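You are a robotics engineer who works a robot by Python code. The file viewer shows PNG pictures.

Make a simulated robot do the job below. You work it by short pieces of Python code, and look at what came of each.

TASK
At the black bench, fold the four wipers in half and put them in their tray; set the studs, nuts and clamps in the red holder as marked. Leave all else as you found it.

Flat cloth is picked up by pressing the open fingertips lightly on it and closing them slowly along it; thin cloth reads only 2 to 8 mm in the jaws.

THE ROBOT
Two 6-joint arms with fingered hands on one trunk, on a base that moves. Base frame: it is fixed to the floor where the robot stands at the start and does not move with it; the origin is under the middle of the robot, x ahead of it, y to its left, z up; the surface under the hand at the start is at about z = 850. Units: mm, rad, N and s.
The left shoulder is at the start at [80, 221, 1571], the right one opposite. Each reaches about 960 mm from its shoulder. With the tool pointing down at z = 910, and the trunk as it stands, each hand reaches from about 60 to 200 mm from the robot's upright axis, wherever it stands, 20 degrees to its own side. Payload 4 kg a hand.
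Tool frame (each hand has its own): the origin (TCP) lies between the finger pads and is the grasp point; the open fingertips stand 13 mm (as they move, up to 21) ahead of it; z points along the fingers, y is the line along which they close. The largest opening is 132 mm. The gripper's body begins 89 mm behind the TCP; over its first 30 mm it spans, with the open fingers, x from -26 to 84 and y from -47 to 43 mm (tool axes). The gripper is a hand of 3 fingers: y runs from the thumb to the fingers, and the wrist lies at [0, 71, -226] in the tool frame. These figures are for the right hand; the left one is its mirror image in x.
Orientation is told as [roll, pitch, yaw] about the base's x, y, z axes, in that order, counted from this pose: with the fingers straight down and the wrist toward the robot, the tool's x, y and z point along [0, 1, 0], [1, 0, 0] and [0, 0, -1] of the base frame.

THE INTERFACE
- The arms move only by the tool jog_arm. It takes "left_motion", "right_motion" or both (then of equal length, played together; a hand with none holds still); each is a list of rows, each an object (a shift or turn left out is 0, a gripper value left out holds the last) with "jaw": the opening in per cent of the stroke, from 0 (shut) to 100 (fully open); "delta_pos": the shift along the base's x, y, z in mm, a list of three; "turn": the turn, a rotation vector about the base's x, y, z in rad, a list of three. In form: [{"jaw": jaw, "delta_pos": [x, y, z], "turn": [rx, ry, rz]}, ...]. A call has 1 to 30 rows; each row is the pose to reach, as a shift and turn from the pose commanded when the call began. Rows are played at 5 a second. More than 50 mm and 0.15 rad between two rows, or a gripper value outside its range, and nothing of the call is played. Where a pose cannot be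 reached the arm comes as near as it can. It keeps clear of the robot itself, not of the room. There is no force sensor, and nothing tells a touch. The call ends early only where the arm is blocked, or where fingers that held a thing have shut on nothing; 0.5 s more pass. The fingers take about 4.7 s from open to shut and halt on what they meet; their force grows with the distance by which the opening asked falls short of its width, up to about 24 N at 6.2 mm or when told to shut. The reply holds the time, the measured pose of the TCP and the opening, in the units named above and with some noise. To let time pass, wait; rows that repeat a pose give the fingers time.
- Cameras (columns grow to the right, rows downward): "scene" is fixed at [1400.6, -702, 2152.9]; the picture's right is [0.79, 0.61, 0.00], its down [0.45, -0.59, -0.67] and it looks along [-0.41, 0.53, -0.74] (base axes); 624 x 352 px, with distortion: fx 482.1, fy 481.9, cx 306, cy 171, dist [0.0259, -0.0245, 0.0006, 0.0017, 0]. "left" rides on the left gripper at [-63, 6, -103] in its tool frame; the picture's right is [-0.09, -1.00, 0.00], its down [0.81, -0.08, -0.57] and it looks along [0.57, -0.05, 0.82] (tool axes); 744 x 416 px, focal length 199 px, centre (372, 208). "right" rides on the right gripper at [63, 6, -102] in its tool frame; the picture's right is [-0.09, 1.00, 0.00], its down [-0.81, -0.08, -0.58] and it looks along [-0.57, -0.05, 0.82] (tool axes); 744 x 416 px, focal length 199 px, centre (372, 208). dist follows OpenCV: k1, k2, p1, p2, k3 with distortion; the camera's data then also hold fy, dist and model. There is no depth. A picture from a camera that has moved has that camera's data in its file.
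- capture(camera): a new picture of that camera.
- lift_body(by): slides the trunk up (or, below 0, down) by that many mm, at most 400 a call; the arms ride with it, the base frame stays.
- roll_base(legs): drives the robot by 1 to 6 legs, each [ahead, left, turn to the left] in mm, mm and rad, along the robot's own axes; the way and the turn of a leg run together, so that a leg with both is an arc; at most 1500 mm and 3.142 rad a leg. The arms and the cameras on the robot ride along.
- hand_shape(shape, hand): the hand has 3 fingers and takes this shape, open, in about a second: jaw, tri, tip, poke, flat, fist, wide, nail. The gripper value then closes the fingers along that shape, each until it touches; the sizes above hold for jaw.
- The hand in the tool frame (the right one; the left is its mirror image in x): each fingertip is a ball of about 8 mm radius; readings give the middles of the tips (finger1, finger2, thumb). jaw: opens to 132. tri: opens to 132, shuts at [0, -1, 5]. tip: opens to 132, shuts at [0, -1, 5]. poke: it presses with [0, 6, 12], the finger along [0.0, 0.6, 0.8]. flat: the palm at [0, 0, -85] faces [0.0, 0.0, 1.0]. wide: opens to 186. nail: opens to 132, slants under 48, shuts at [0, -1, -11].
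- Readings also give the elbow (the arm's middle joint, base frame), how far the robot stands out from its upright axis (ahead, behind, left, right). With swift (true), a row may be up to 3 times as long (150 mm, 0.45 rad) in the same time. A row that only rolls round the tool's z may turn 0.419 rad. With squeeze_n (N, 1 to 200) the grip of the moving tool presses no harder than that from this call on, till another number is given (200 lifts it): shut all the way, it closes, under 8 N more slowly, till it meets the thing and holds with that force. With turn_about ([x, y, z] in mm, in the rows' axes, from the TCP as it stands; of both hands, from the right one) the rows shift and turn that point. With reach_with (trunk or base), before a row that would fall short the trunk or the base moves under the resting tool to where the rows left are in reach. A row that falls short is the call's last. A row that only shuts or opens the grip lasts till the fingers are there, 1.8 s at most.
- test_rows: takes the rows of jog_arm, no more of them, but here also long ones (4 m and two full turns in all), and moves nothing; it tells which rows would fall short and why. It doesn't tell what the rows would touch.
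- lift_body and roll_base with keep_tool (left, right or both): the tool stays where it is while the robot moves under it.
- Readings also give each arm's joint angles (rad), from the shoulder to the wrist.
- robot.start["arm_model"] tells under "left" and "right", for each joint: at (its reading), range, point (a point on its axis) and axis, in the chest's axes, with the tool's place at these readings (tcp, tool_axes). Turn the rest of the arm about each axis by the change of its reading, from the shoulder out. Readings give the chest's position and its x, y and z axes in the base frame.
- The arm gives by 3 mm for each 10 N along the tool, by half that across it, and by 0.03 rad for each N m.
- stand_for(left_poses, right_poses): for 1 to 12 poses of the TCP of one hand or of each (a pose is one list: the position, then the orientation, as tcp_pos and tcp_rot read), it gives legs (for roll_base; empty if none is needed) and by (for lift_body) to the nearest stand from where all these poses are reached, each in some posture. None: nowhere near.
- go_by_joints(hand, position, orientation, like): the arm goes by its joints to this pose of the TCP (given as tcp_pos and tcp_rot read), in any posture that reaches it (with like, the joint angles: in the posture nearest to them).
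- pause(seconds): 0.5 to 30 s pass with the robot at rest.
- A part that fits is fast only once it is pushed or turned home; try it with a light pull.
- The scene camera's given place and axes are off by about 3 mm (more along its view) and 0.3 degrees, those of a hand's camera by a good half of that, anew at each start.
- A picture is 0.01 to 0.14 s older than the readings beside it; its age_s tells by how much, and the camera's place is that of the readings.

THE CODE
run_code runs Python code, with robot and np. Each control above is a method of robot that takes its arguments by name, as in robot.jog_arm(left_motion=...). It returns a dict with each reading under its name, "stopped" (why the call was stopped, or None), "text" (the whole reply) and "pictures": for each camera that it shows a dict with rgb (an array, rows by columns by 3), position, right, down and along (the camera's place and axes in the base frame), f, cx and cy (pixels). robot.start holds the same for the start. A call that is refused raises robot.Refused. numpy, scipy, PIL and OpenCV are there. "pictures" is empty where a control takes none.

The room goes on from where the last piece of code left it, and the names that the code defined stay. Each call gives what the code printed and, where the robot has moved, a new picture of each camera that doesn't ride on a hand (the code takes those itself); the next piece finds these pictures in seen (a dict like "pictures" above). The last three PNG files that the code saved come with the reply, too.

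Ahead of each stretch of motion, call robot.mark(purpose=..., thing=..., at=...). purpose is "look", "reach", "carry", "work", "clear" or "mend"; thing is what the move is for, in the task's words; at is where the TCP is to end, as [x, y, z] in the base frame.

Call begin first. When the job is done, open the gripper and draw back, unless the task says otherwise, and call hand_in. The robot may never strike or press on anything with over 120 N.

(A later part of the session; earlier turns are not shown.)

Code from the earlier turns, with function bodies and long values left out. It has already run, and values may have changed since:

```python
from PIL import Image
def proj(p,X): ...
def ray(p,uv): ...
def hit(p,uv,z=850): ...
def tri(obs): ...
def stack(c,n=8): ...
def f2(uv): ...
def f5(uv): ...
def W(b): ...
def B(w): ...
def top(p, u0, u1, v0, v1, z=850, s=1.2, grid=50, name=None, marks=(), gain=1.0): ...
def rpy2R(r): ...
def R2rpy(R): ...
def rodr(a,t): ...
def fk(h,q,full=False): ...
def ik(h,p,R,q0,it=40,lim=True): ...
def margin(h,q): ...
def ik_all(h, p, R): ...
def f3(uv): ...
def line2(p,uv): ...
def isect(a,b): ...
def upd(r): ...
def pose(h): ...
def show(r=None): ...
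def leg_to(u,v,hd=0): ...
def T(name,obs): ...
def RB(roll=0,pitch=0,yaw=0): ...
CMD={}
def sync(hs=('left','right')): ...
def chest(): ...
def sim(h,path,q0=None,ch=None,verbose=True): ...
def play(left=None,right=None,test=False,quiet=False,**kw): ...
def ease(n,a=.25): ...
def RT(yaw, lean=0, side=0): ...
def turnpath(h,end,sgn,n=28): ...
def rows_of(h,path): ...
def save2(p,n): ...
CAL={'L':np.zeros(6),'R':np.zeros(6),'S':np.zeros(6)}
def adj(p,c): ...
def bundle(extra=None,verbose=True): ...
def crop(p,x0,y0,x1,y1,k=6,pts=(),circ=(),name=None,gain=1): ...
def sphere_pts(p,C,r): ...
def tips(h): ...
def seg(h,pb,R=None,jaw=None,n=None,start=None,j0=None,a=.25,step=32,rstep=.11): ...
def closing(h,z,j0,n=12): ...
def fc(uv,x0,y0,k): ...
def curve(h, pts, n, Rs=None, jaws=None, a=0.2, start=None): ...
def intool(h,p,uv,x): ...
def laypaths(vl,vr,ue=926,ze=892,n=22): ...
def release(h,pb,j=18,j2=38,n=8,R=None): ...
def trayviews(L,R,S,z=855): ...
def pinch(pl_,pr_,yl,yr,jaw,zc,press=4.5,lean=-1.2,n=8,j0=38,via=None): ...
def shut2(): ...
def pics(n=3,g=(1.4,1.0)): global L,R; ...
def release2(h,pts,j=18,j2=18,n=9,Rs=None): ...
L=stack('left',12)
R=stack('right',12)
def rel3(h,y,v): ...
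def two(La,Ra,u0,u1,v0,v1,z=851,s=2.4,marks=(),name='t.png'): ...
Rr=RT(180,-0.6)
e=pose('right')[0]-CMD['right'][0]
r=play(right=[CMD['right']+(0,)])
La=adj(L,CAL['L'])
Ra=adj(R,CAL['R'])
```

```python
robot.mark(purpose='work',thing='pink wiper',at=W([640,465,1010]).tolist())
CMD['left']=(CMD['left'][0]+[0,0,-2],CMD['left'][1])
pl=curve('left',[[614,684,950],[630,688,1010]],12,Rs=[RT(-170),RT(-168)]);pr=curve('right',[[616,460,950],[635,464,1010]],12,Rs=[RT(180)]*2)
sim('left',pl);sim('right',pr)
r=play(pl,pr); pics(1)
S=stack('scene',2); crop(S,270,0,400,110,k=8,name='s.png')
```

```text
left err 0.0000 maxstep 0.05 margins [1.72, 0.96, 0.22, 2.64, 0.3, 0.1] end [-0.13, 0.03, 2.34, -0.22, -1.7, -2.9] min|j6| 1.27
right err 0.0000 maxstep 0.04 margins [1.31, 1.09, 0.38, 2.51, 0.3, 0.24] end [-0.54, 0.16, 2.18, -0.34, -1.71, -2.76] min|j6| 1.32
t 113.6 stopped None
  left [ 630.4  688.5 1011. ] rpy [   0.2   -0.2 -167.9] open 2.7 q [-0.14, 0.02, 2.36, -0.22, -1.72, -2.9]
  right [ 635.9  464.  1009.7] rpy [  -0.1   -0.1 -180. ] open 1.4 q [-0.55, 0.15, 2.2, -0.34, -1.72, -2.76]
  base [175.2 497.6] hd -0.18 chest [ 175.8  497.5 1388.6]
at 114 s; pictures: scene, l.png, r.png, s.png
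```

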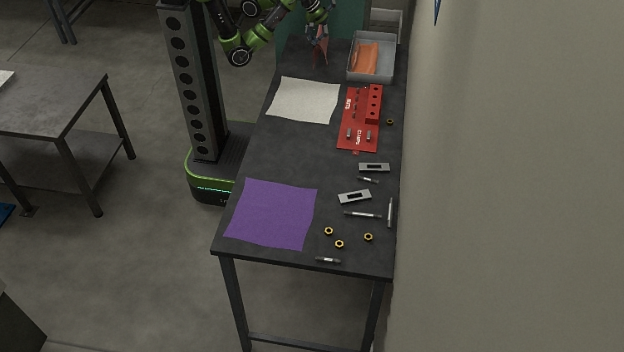

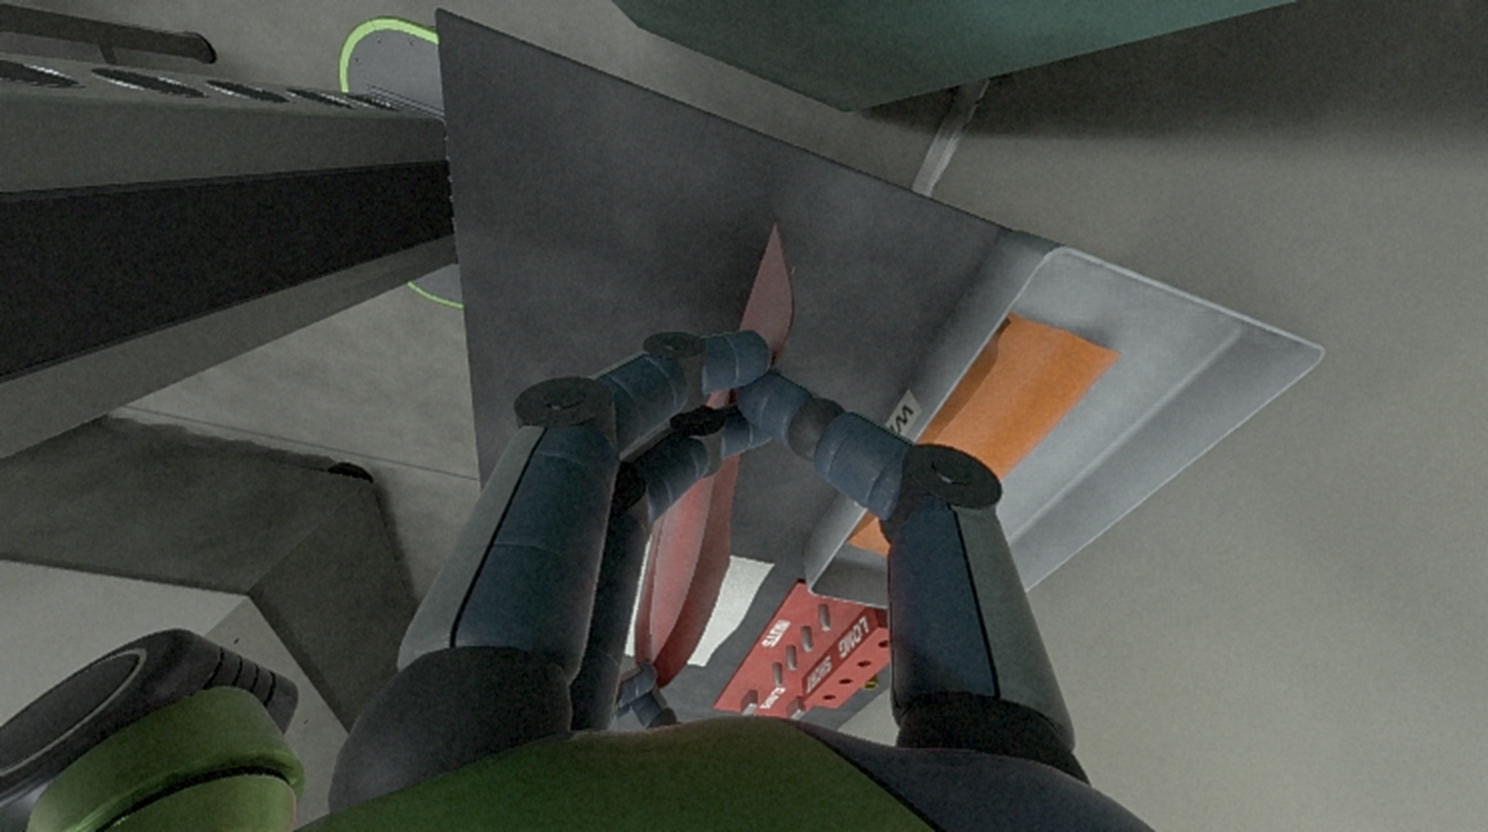

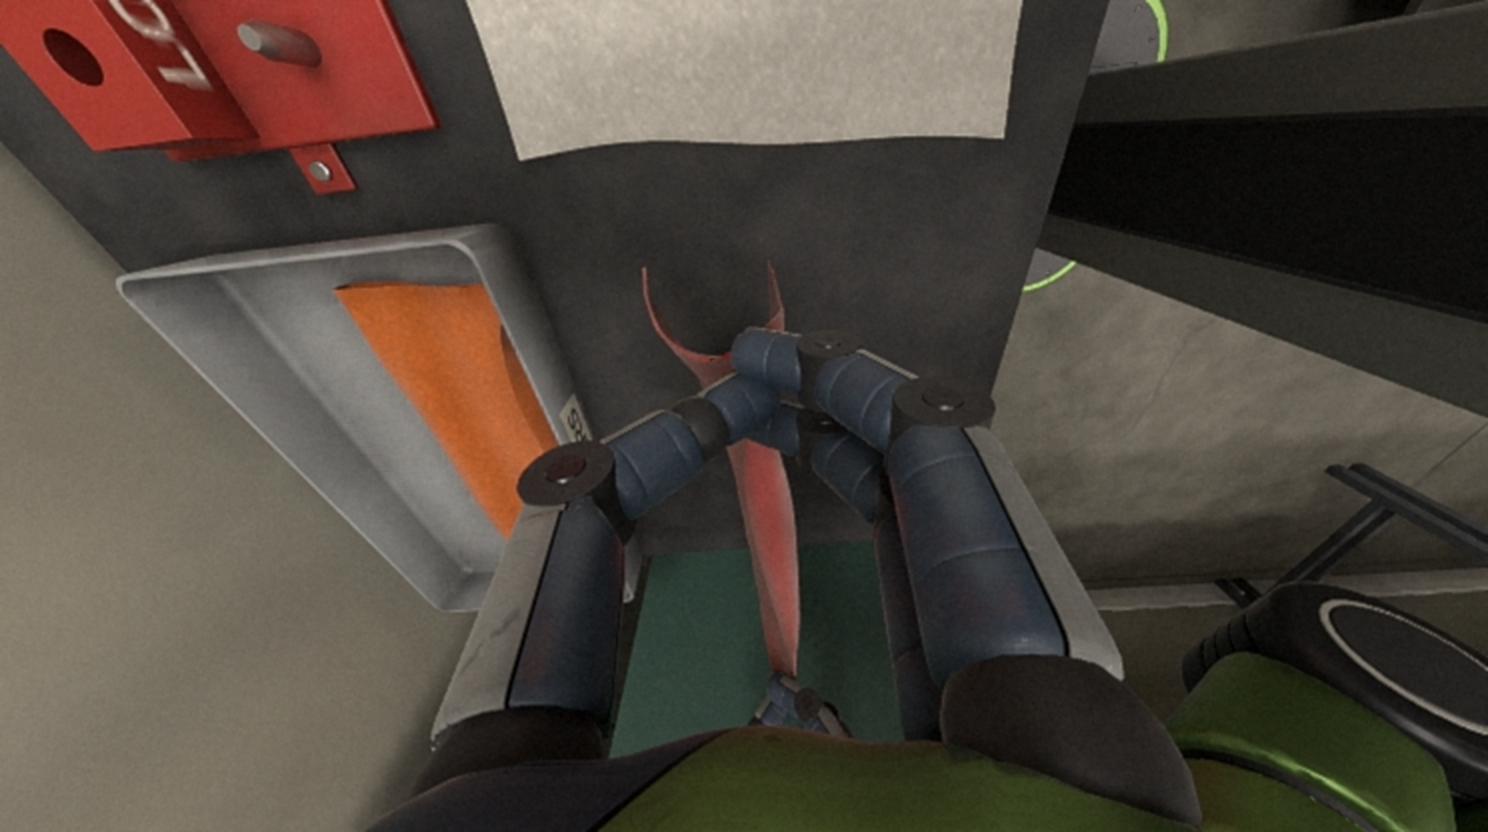

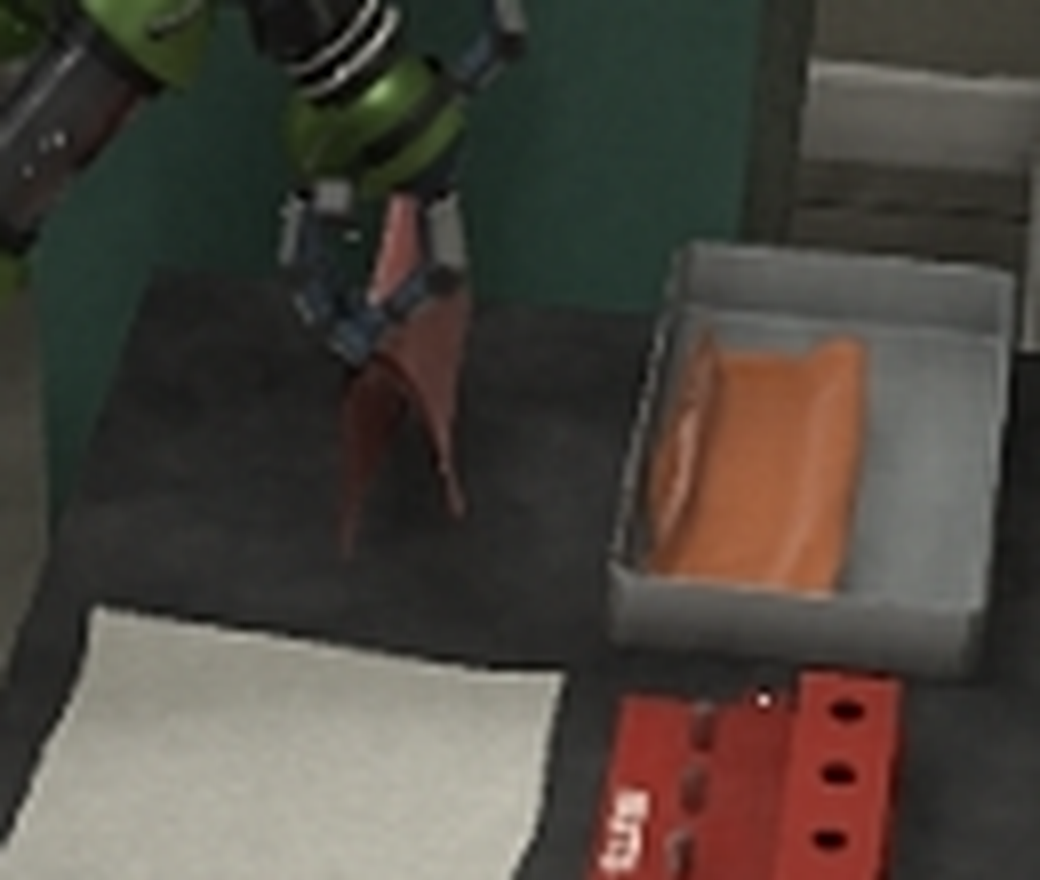

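```python
def laypaths(vl,vr,ue=920,ze=893,n=24,z0=980):
    out=[]
    for h,v1,y1 in (('left',vl,-168),('right',vr,180)):
        out.append(curve(h,[[690,v1-2,z0+2],[775,v1,z0-8],[832,v1,932],[872,v1,906],[ue,v1,ze]],n,Rs=[RT(y1)]*5))
    return out
pl,pr=laypaths(700,476)
sim('left',pl);sim('right',pr)
robot.mark(purpose='carry',thing='pink wiper',at=W([920,476,893]).tolist())
r=play(pl,pr); pics(2); S=stack('scene',2); crop(S,310,0,430,110,k=9,name='s.png')
```

```text
left err 0.0000 maxstep 0.08 margins [1.74, 1.18, 0.23, 2.64, 0.31, 0.09] end [-0.05, 0.65, 1.05, -0.2, -1.03, -2.84] min|j6| 1.03
right err 0.0000 maxstep 0.09 margins [1.33, 1.31, 0.39, 2.52, 0.31, 0.22] end [-0.33, 0.77, 0.82, -0.25, -0.94, -2.74] min|j6| 0.94
t 120.2 stopped None
  left [920.9 700.9 892.9] rpy [   0.2    0.1 -167.9] open 2.7 q [-0.05, 0.62, 1.1, -0.19, -1.04, -2.84]
  right [920.7 475.6 892. ] rpy [ -0.1  -0.1 179.9] open 1.4 q [-0.33, 0.75, 0.88, -0.25, -0.97, -2.74]
  base [175.2 497.6] hd -0.18 chest [ 178.4  497.6 1388.6]
at 120 s; pictures: scene, l.png, r.png, s.png
```

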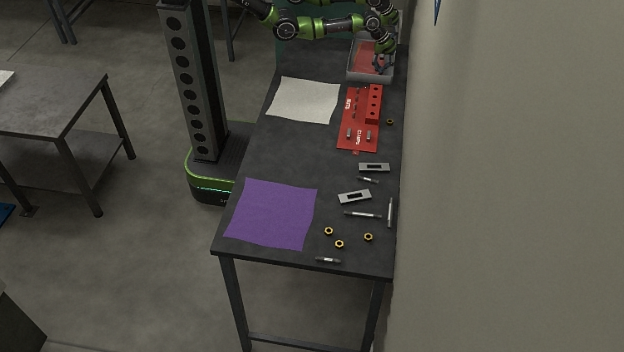

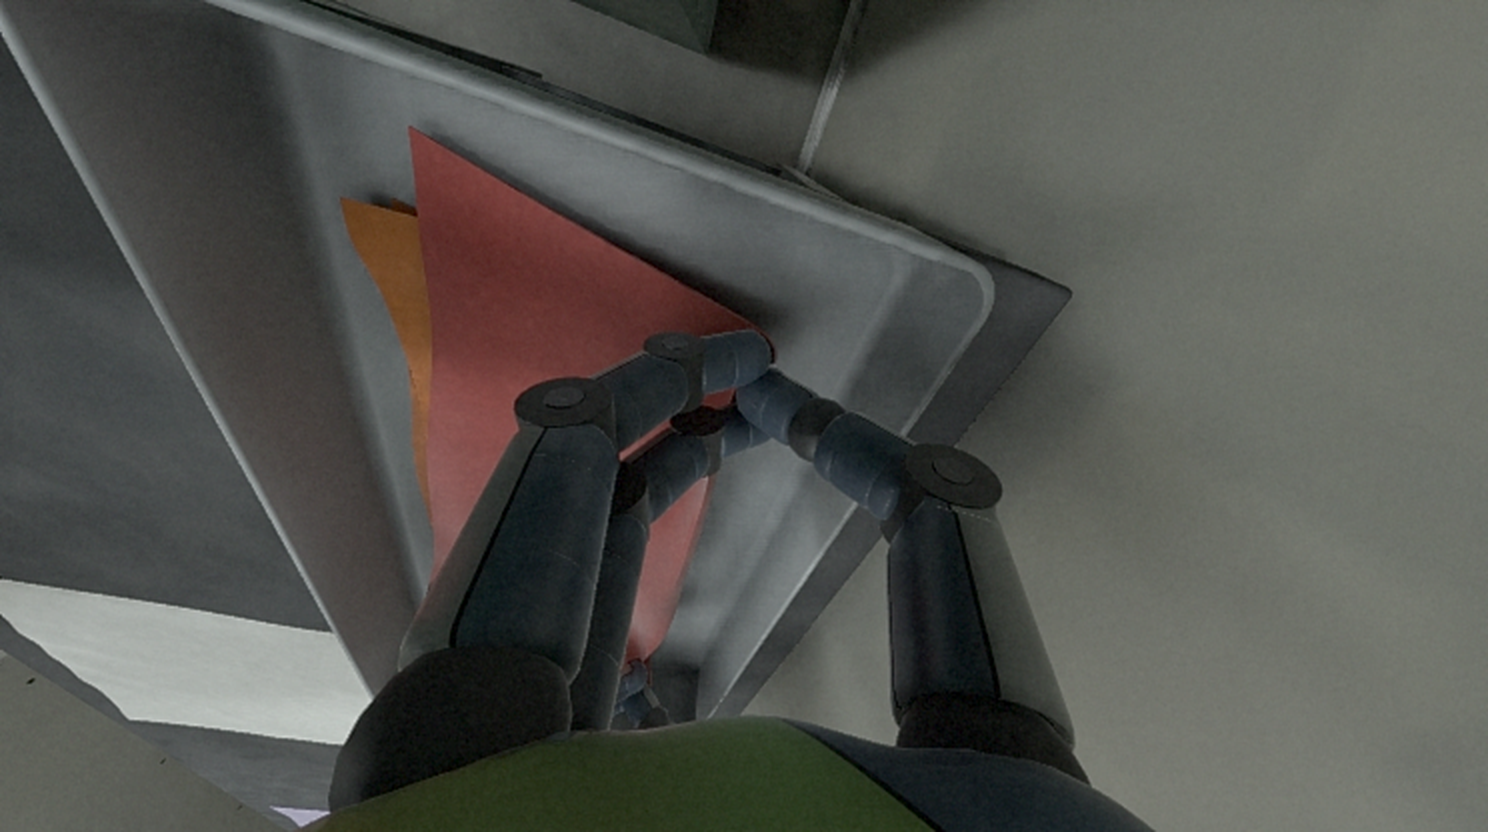

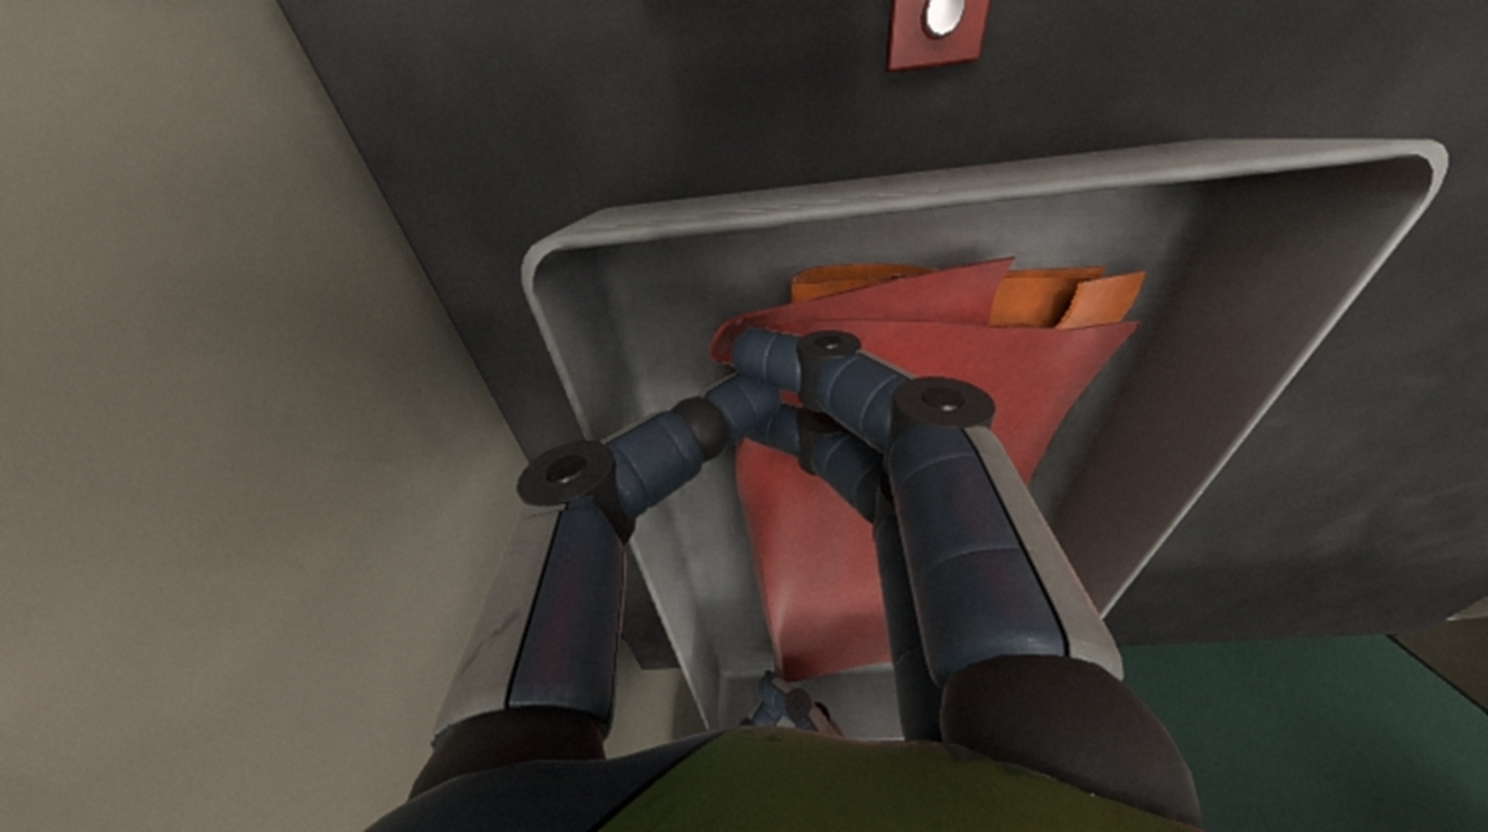

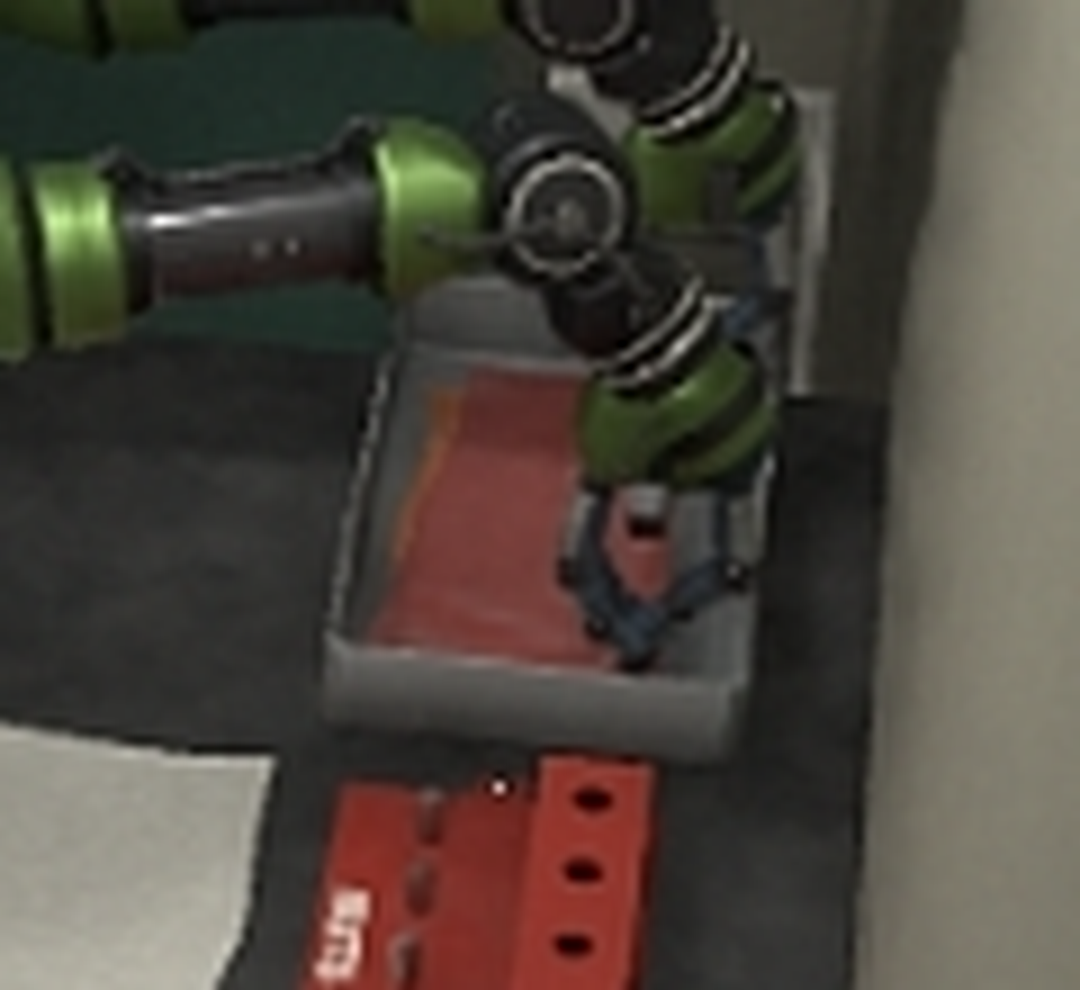

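```python
R=stack('right',8);L=stack('left',6);La=adj(L,CAL['L']);Ra=adj(R,CAL['R']);Sa=adj(S,CAL['S'])
for z in(860,866,872):
    print(z,[B(hit(Ra,f2(uv),z)) for uv in[(1140,322),(1014,257),(1146,271),(1103,267)]],[B(hit(La,f2(uv),z)) for uv in[(409,125),(341,197)]])
T('top R',[(Ra,f2((1140,322))),(Sa,fc((372,640),310,0,9))])
crop(R,340,110,590,230,k=6,name='a.png',gain=1.4);crop(L,160,50,410,220,k=6,name='b.png',gain=1.7)
```

```text
860 [array([780.6, 479. , 860. ]), array([831.2, 452.2, 860. ]), array([786.9, 460.9, 860. ]), array([801.4, 458.2, 860. ])] [array([812.9, 736.7, 860. ]), array([790.7, 711.6, 860. ])]
866 [array([786.5, 476.1, 866. ]), array([834.9, 450.4, 866. ]), array([792.6, 458.7, 866. ]), array([806.5, 456.1, 866. ])] [array([816.8, 737.8, 866. ]), array([795.6, 713.8, 866. ])]
872 [array([792.5, 473.1, 872. ]), array([838.6, 448.6, 872. ]), array([798.3, 456.5, 872. ]), array([811.5, 454.1, 872. ])] [array([820.7, 739. , 872. ]), array([800.5, 716. , 872. ])]
top R [789.3 474.9 869.7] [[1.0, 0.8], [0.1, 0.2]]
at 120 s; pictures: a.png, b.png
```

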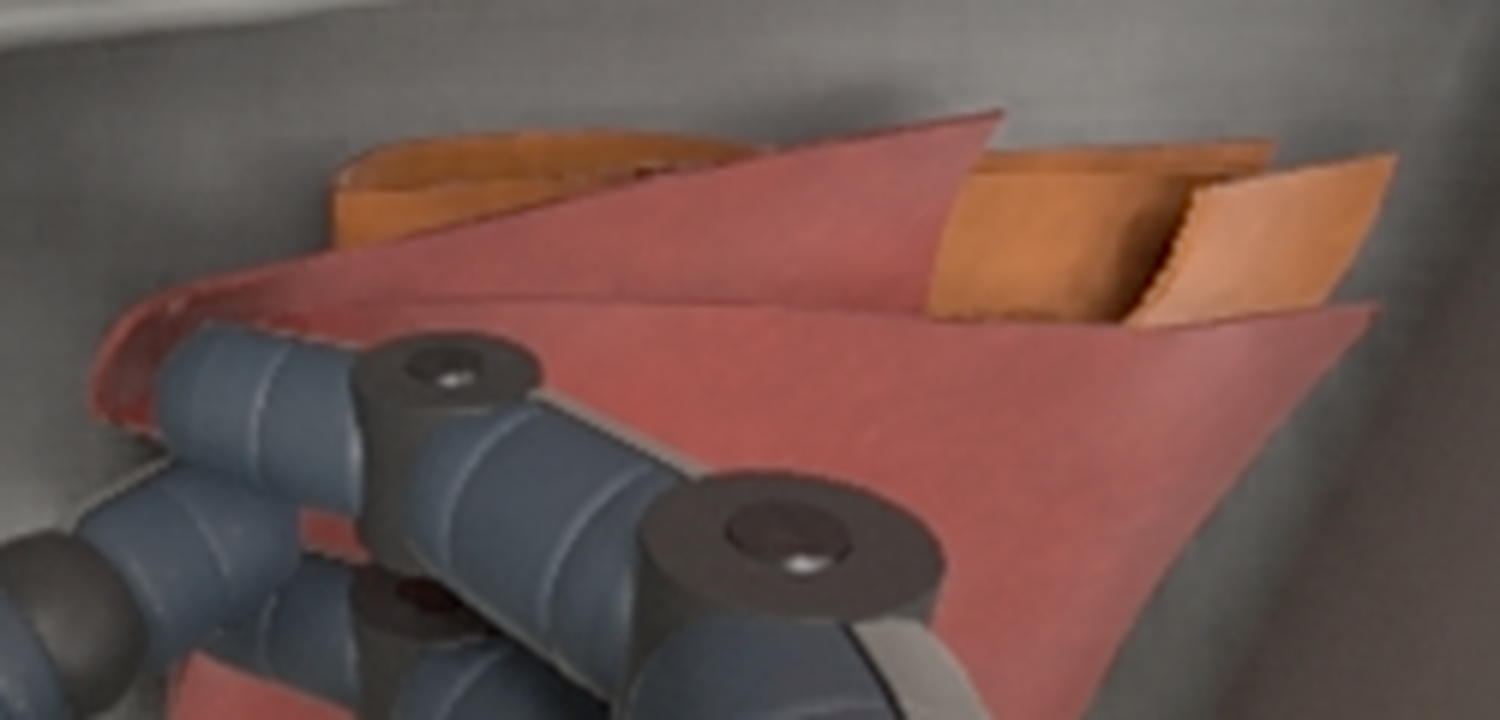

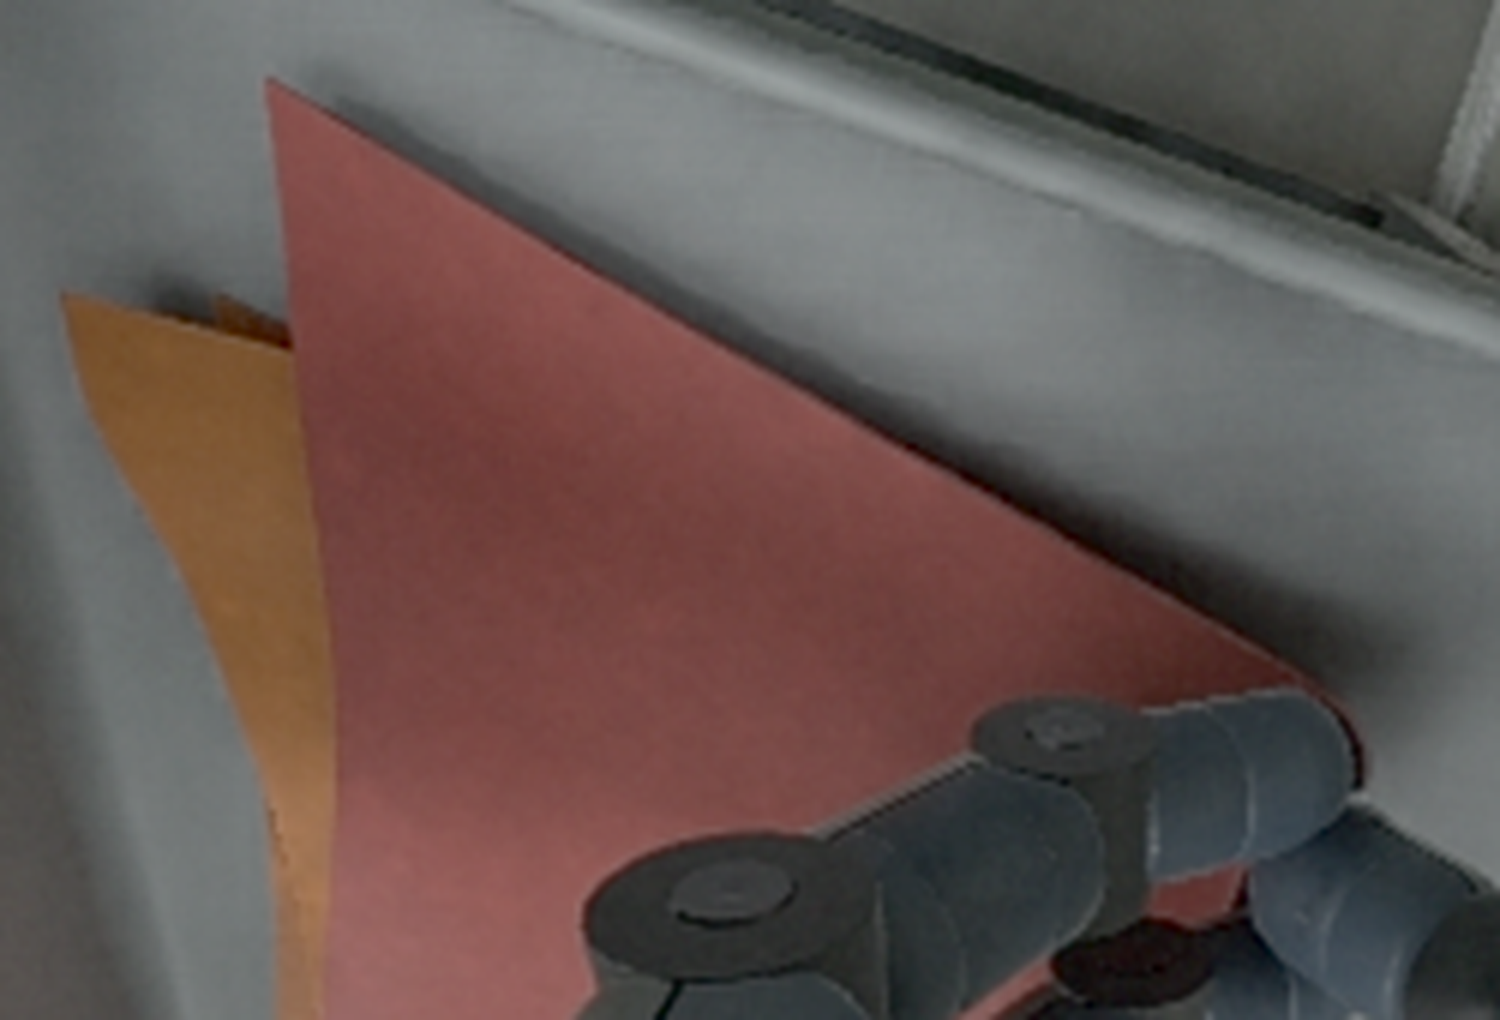

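```python
robot.mark(purpose='mend',thing='pink wiper',at=W([920,477,955]).tolist())
r=play(seg('left',[916,700,938],n=6),seg('right',[920,477,955],n=6)); pics(4); S=stack('scene',4); crop(S,310,0,430,110,k=9,name='s.png')
```

```text
t 121.8 stopped None
  left [916.6 701.3 937.7] rpy [   0.2    0.1 -167.9] open 2.7 q [-0.05, 0.62, 1.23, -0.18, -1.17, -2.87]
  right [919.9 477.1 954.7] rpy [ -0.2  -0.1 179.9] open 1.4 q [-0.33, 0.75, 1.05, -0.23, -1.14, -2.79]
  base [175.2 497.6] hd -0.18 chest [ 178.4  497.6 1388.6]
at 122 s; pictures: scene, l.png, r.png, s.png
```

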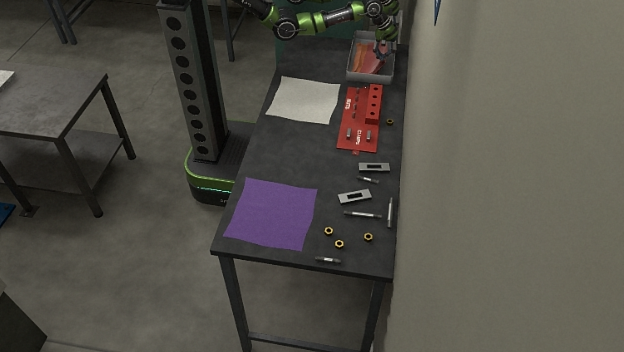

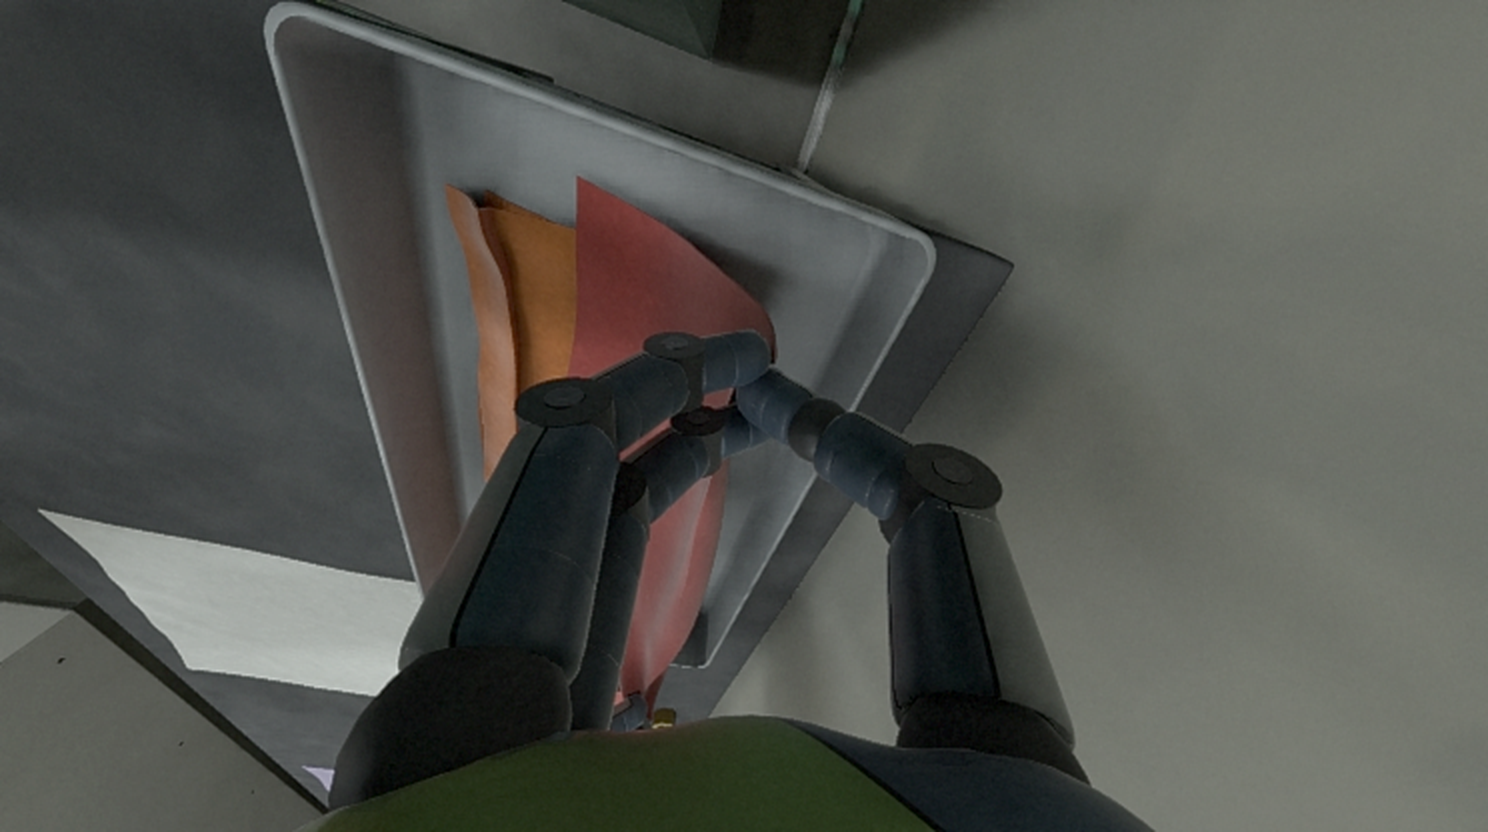

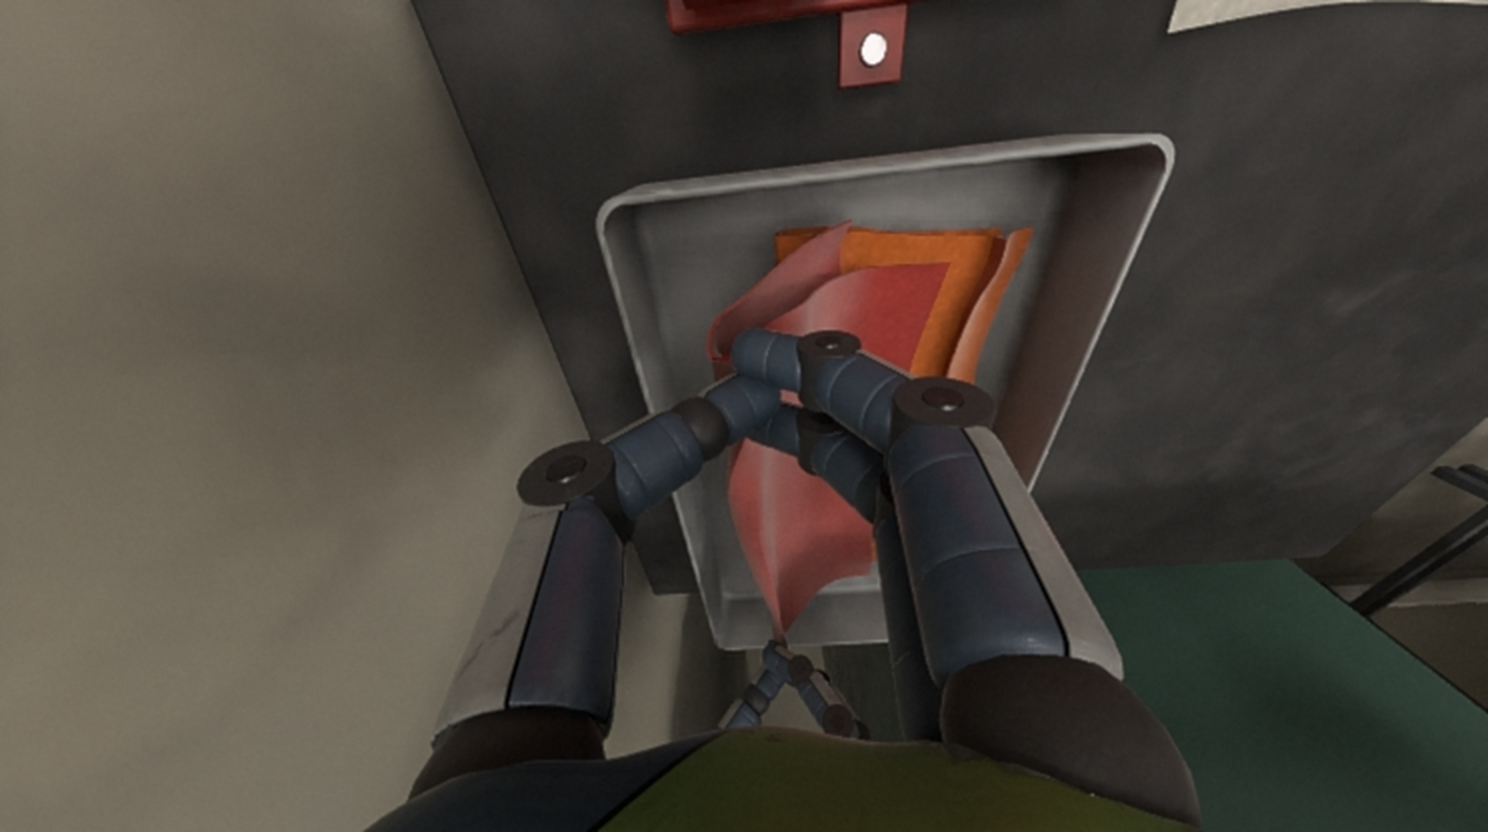

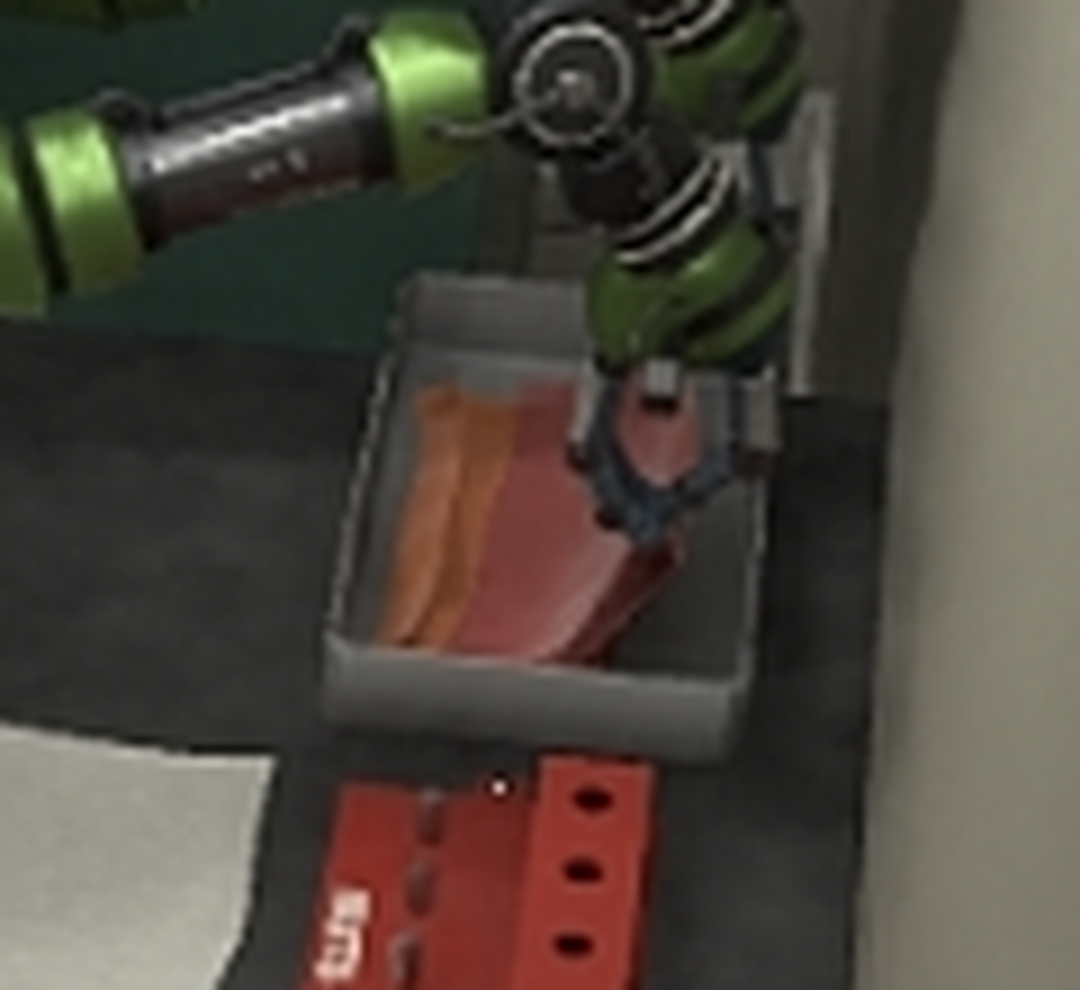

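```python
robot.mark(purpose='mend',thing='pink wiper',at=W([824,477,890]).tolist())
pl=seg('left',[942,699,985],n=7);pr=seg('right',[942,477,1018],n=7)
sim('left',pl);sim('right',pr)
r=play(pl,pr); pics(3); S=stack('scene',4); crop(S,310,0,430,110,k=9,name='s.png')
```

```text
left err 0.0001 maxstep 0.03 margins [1.82, 1.42, 1.1, 2.68, 0.79, 0.13] end [-0.05, 0.75, 1.14, -0.18, -1.21, -2.88] min|j6| 1.17
right err 0.0001 maxstep 0.04 margins [1.54, 1.28, 0.95, 2.63, 0.8, 0.18] end [-0.32, 0.88, 0.99, -0.21, -1.2, -2.82] min|j6| 1.13
t 123.8 stopped None
  left [943.5 699.7 984.6] rpy [   0.2    0.1 -167.9] open 2.7 q [-0.05, 0.74, 1.17, -0.18, -1.22, -2.88]
  right [ 941.8  476.8 1017.3] rpy [ -0.1  -0.1 179.9] open 1.4 q [-0.32, 0.86, 1.03, -0.21, -1.23, -2.82]
  base [175.2 497.6] hd -0.18 chest [ 178.7  497.7 1388.6]
at 128 s; pictures: scene, l.png, r.png, s.png
```

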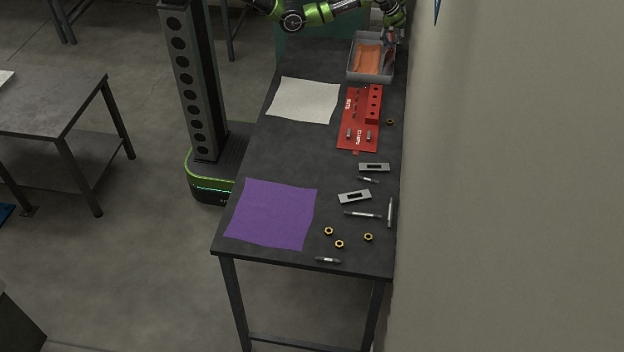

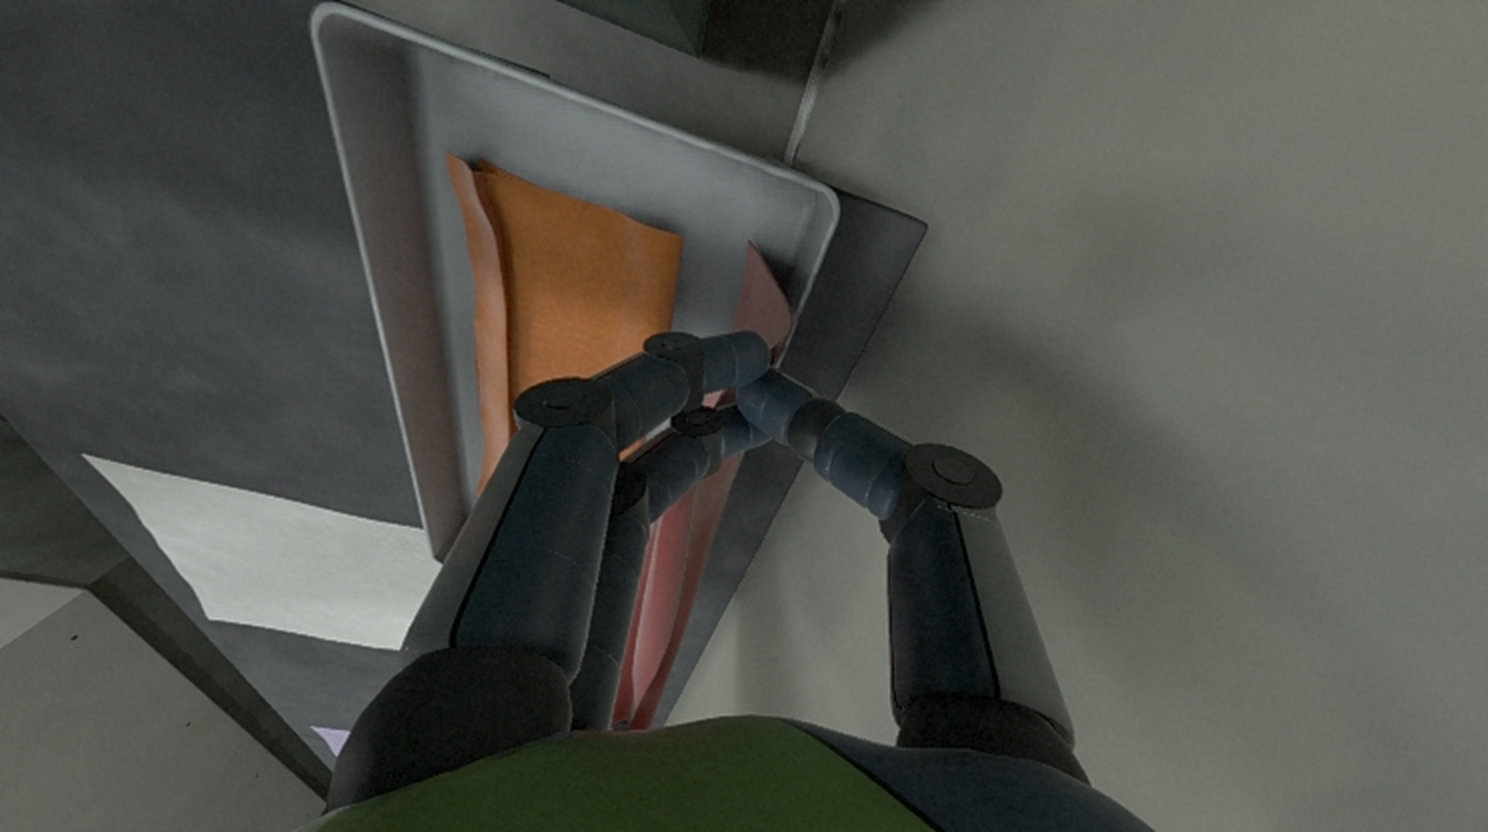

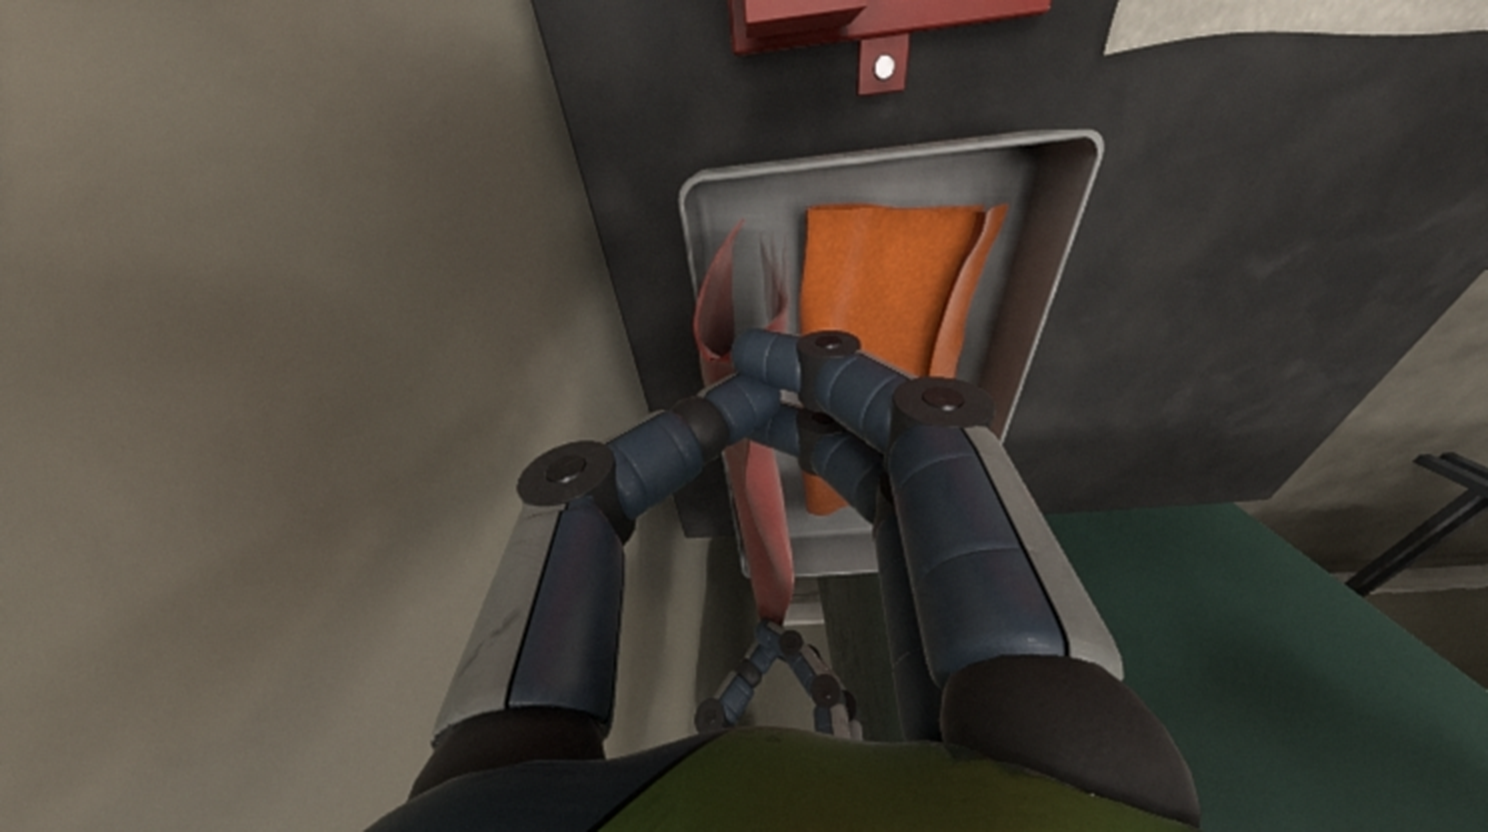

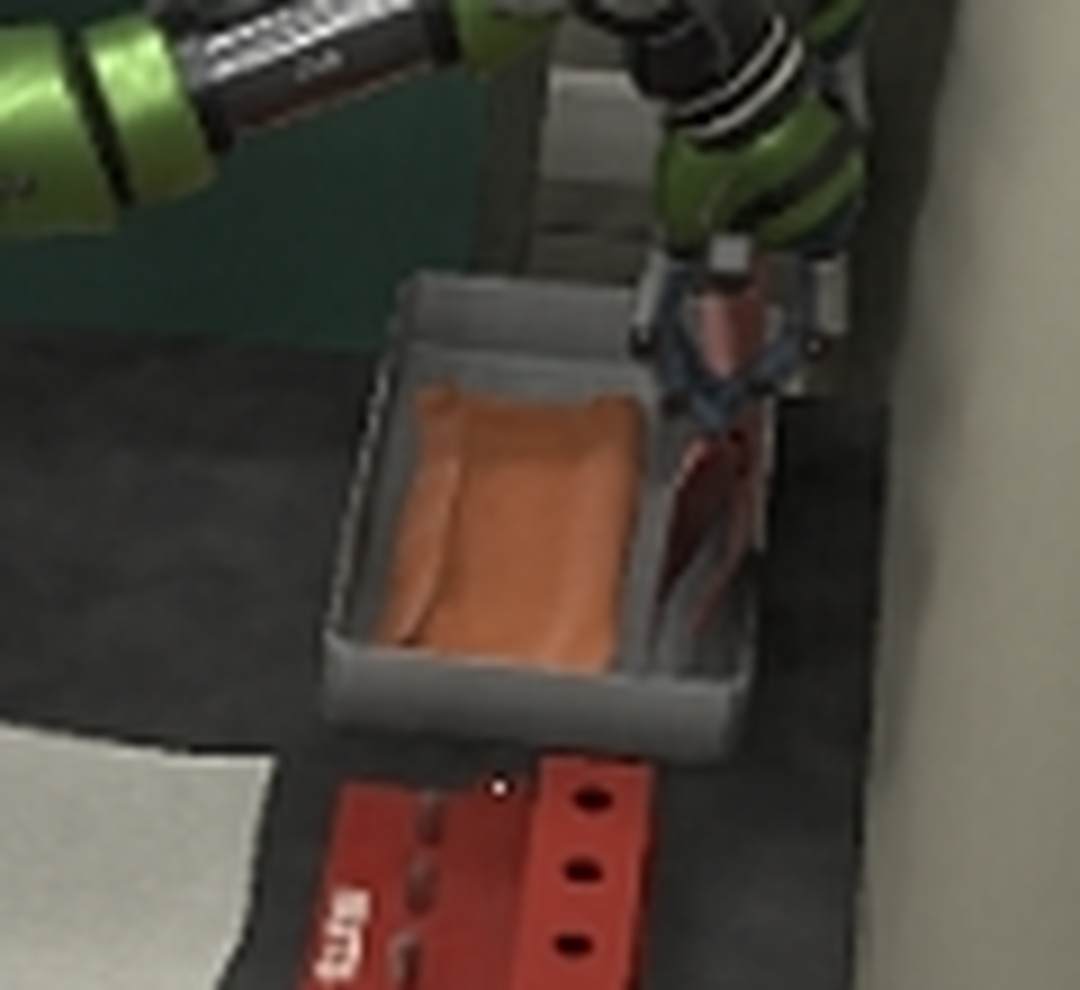

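```python
L=stack('left',8);R=stack('right',8);S=stack('scene',12)
crop(L,350,105,420,195,k=11,name='a.png',gain=1.7);crop(R,335,95,410,195,k=10,name='b.png',gain=1.3);crop(S,370,30,405,80,k=20,name='c.png',gain=1.5)
```

```text
at 132 s; pictures: a.png, b.png, c.png
```

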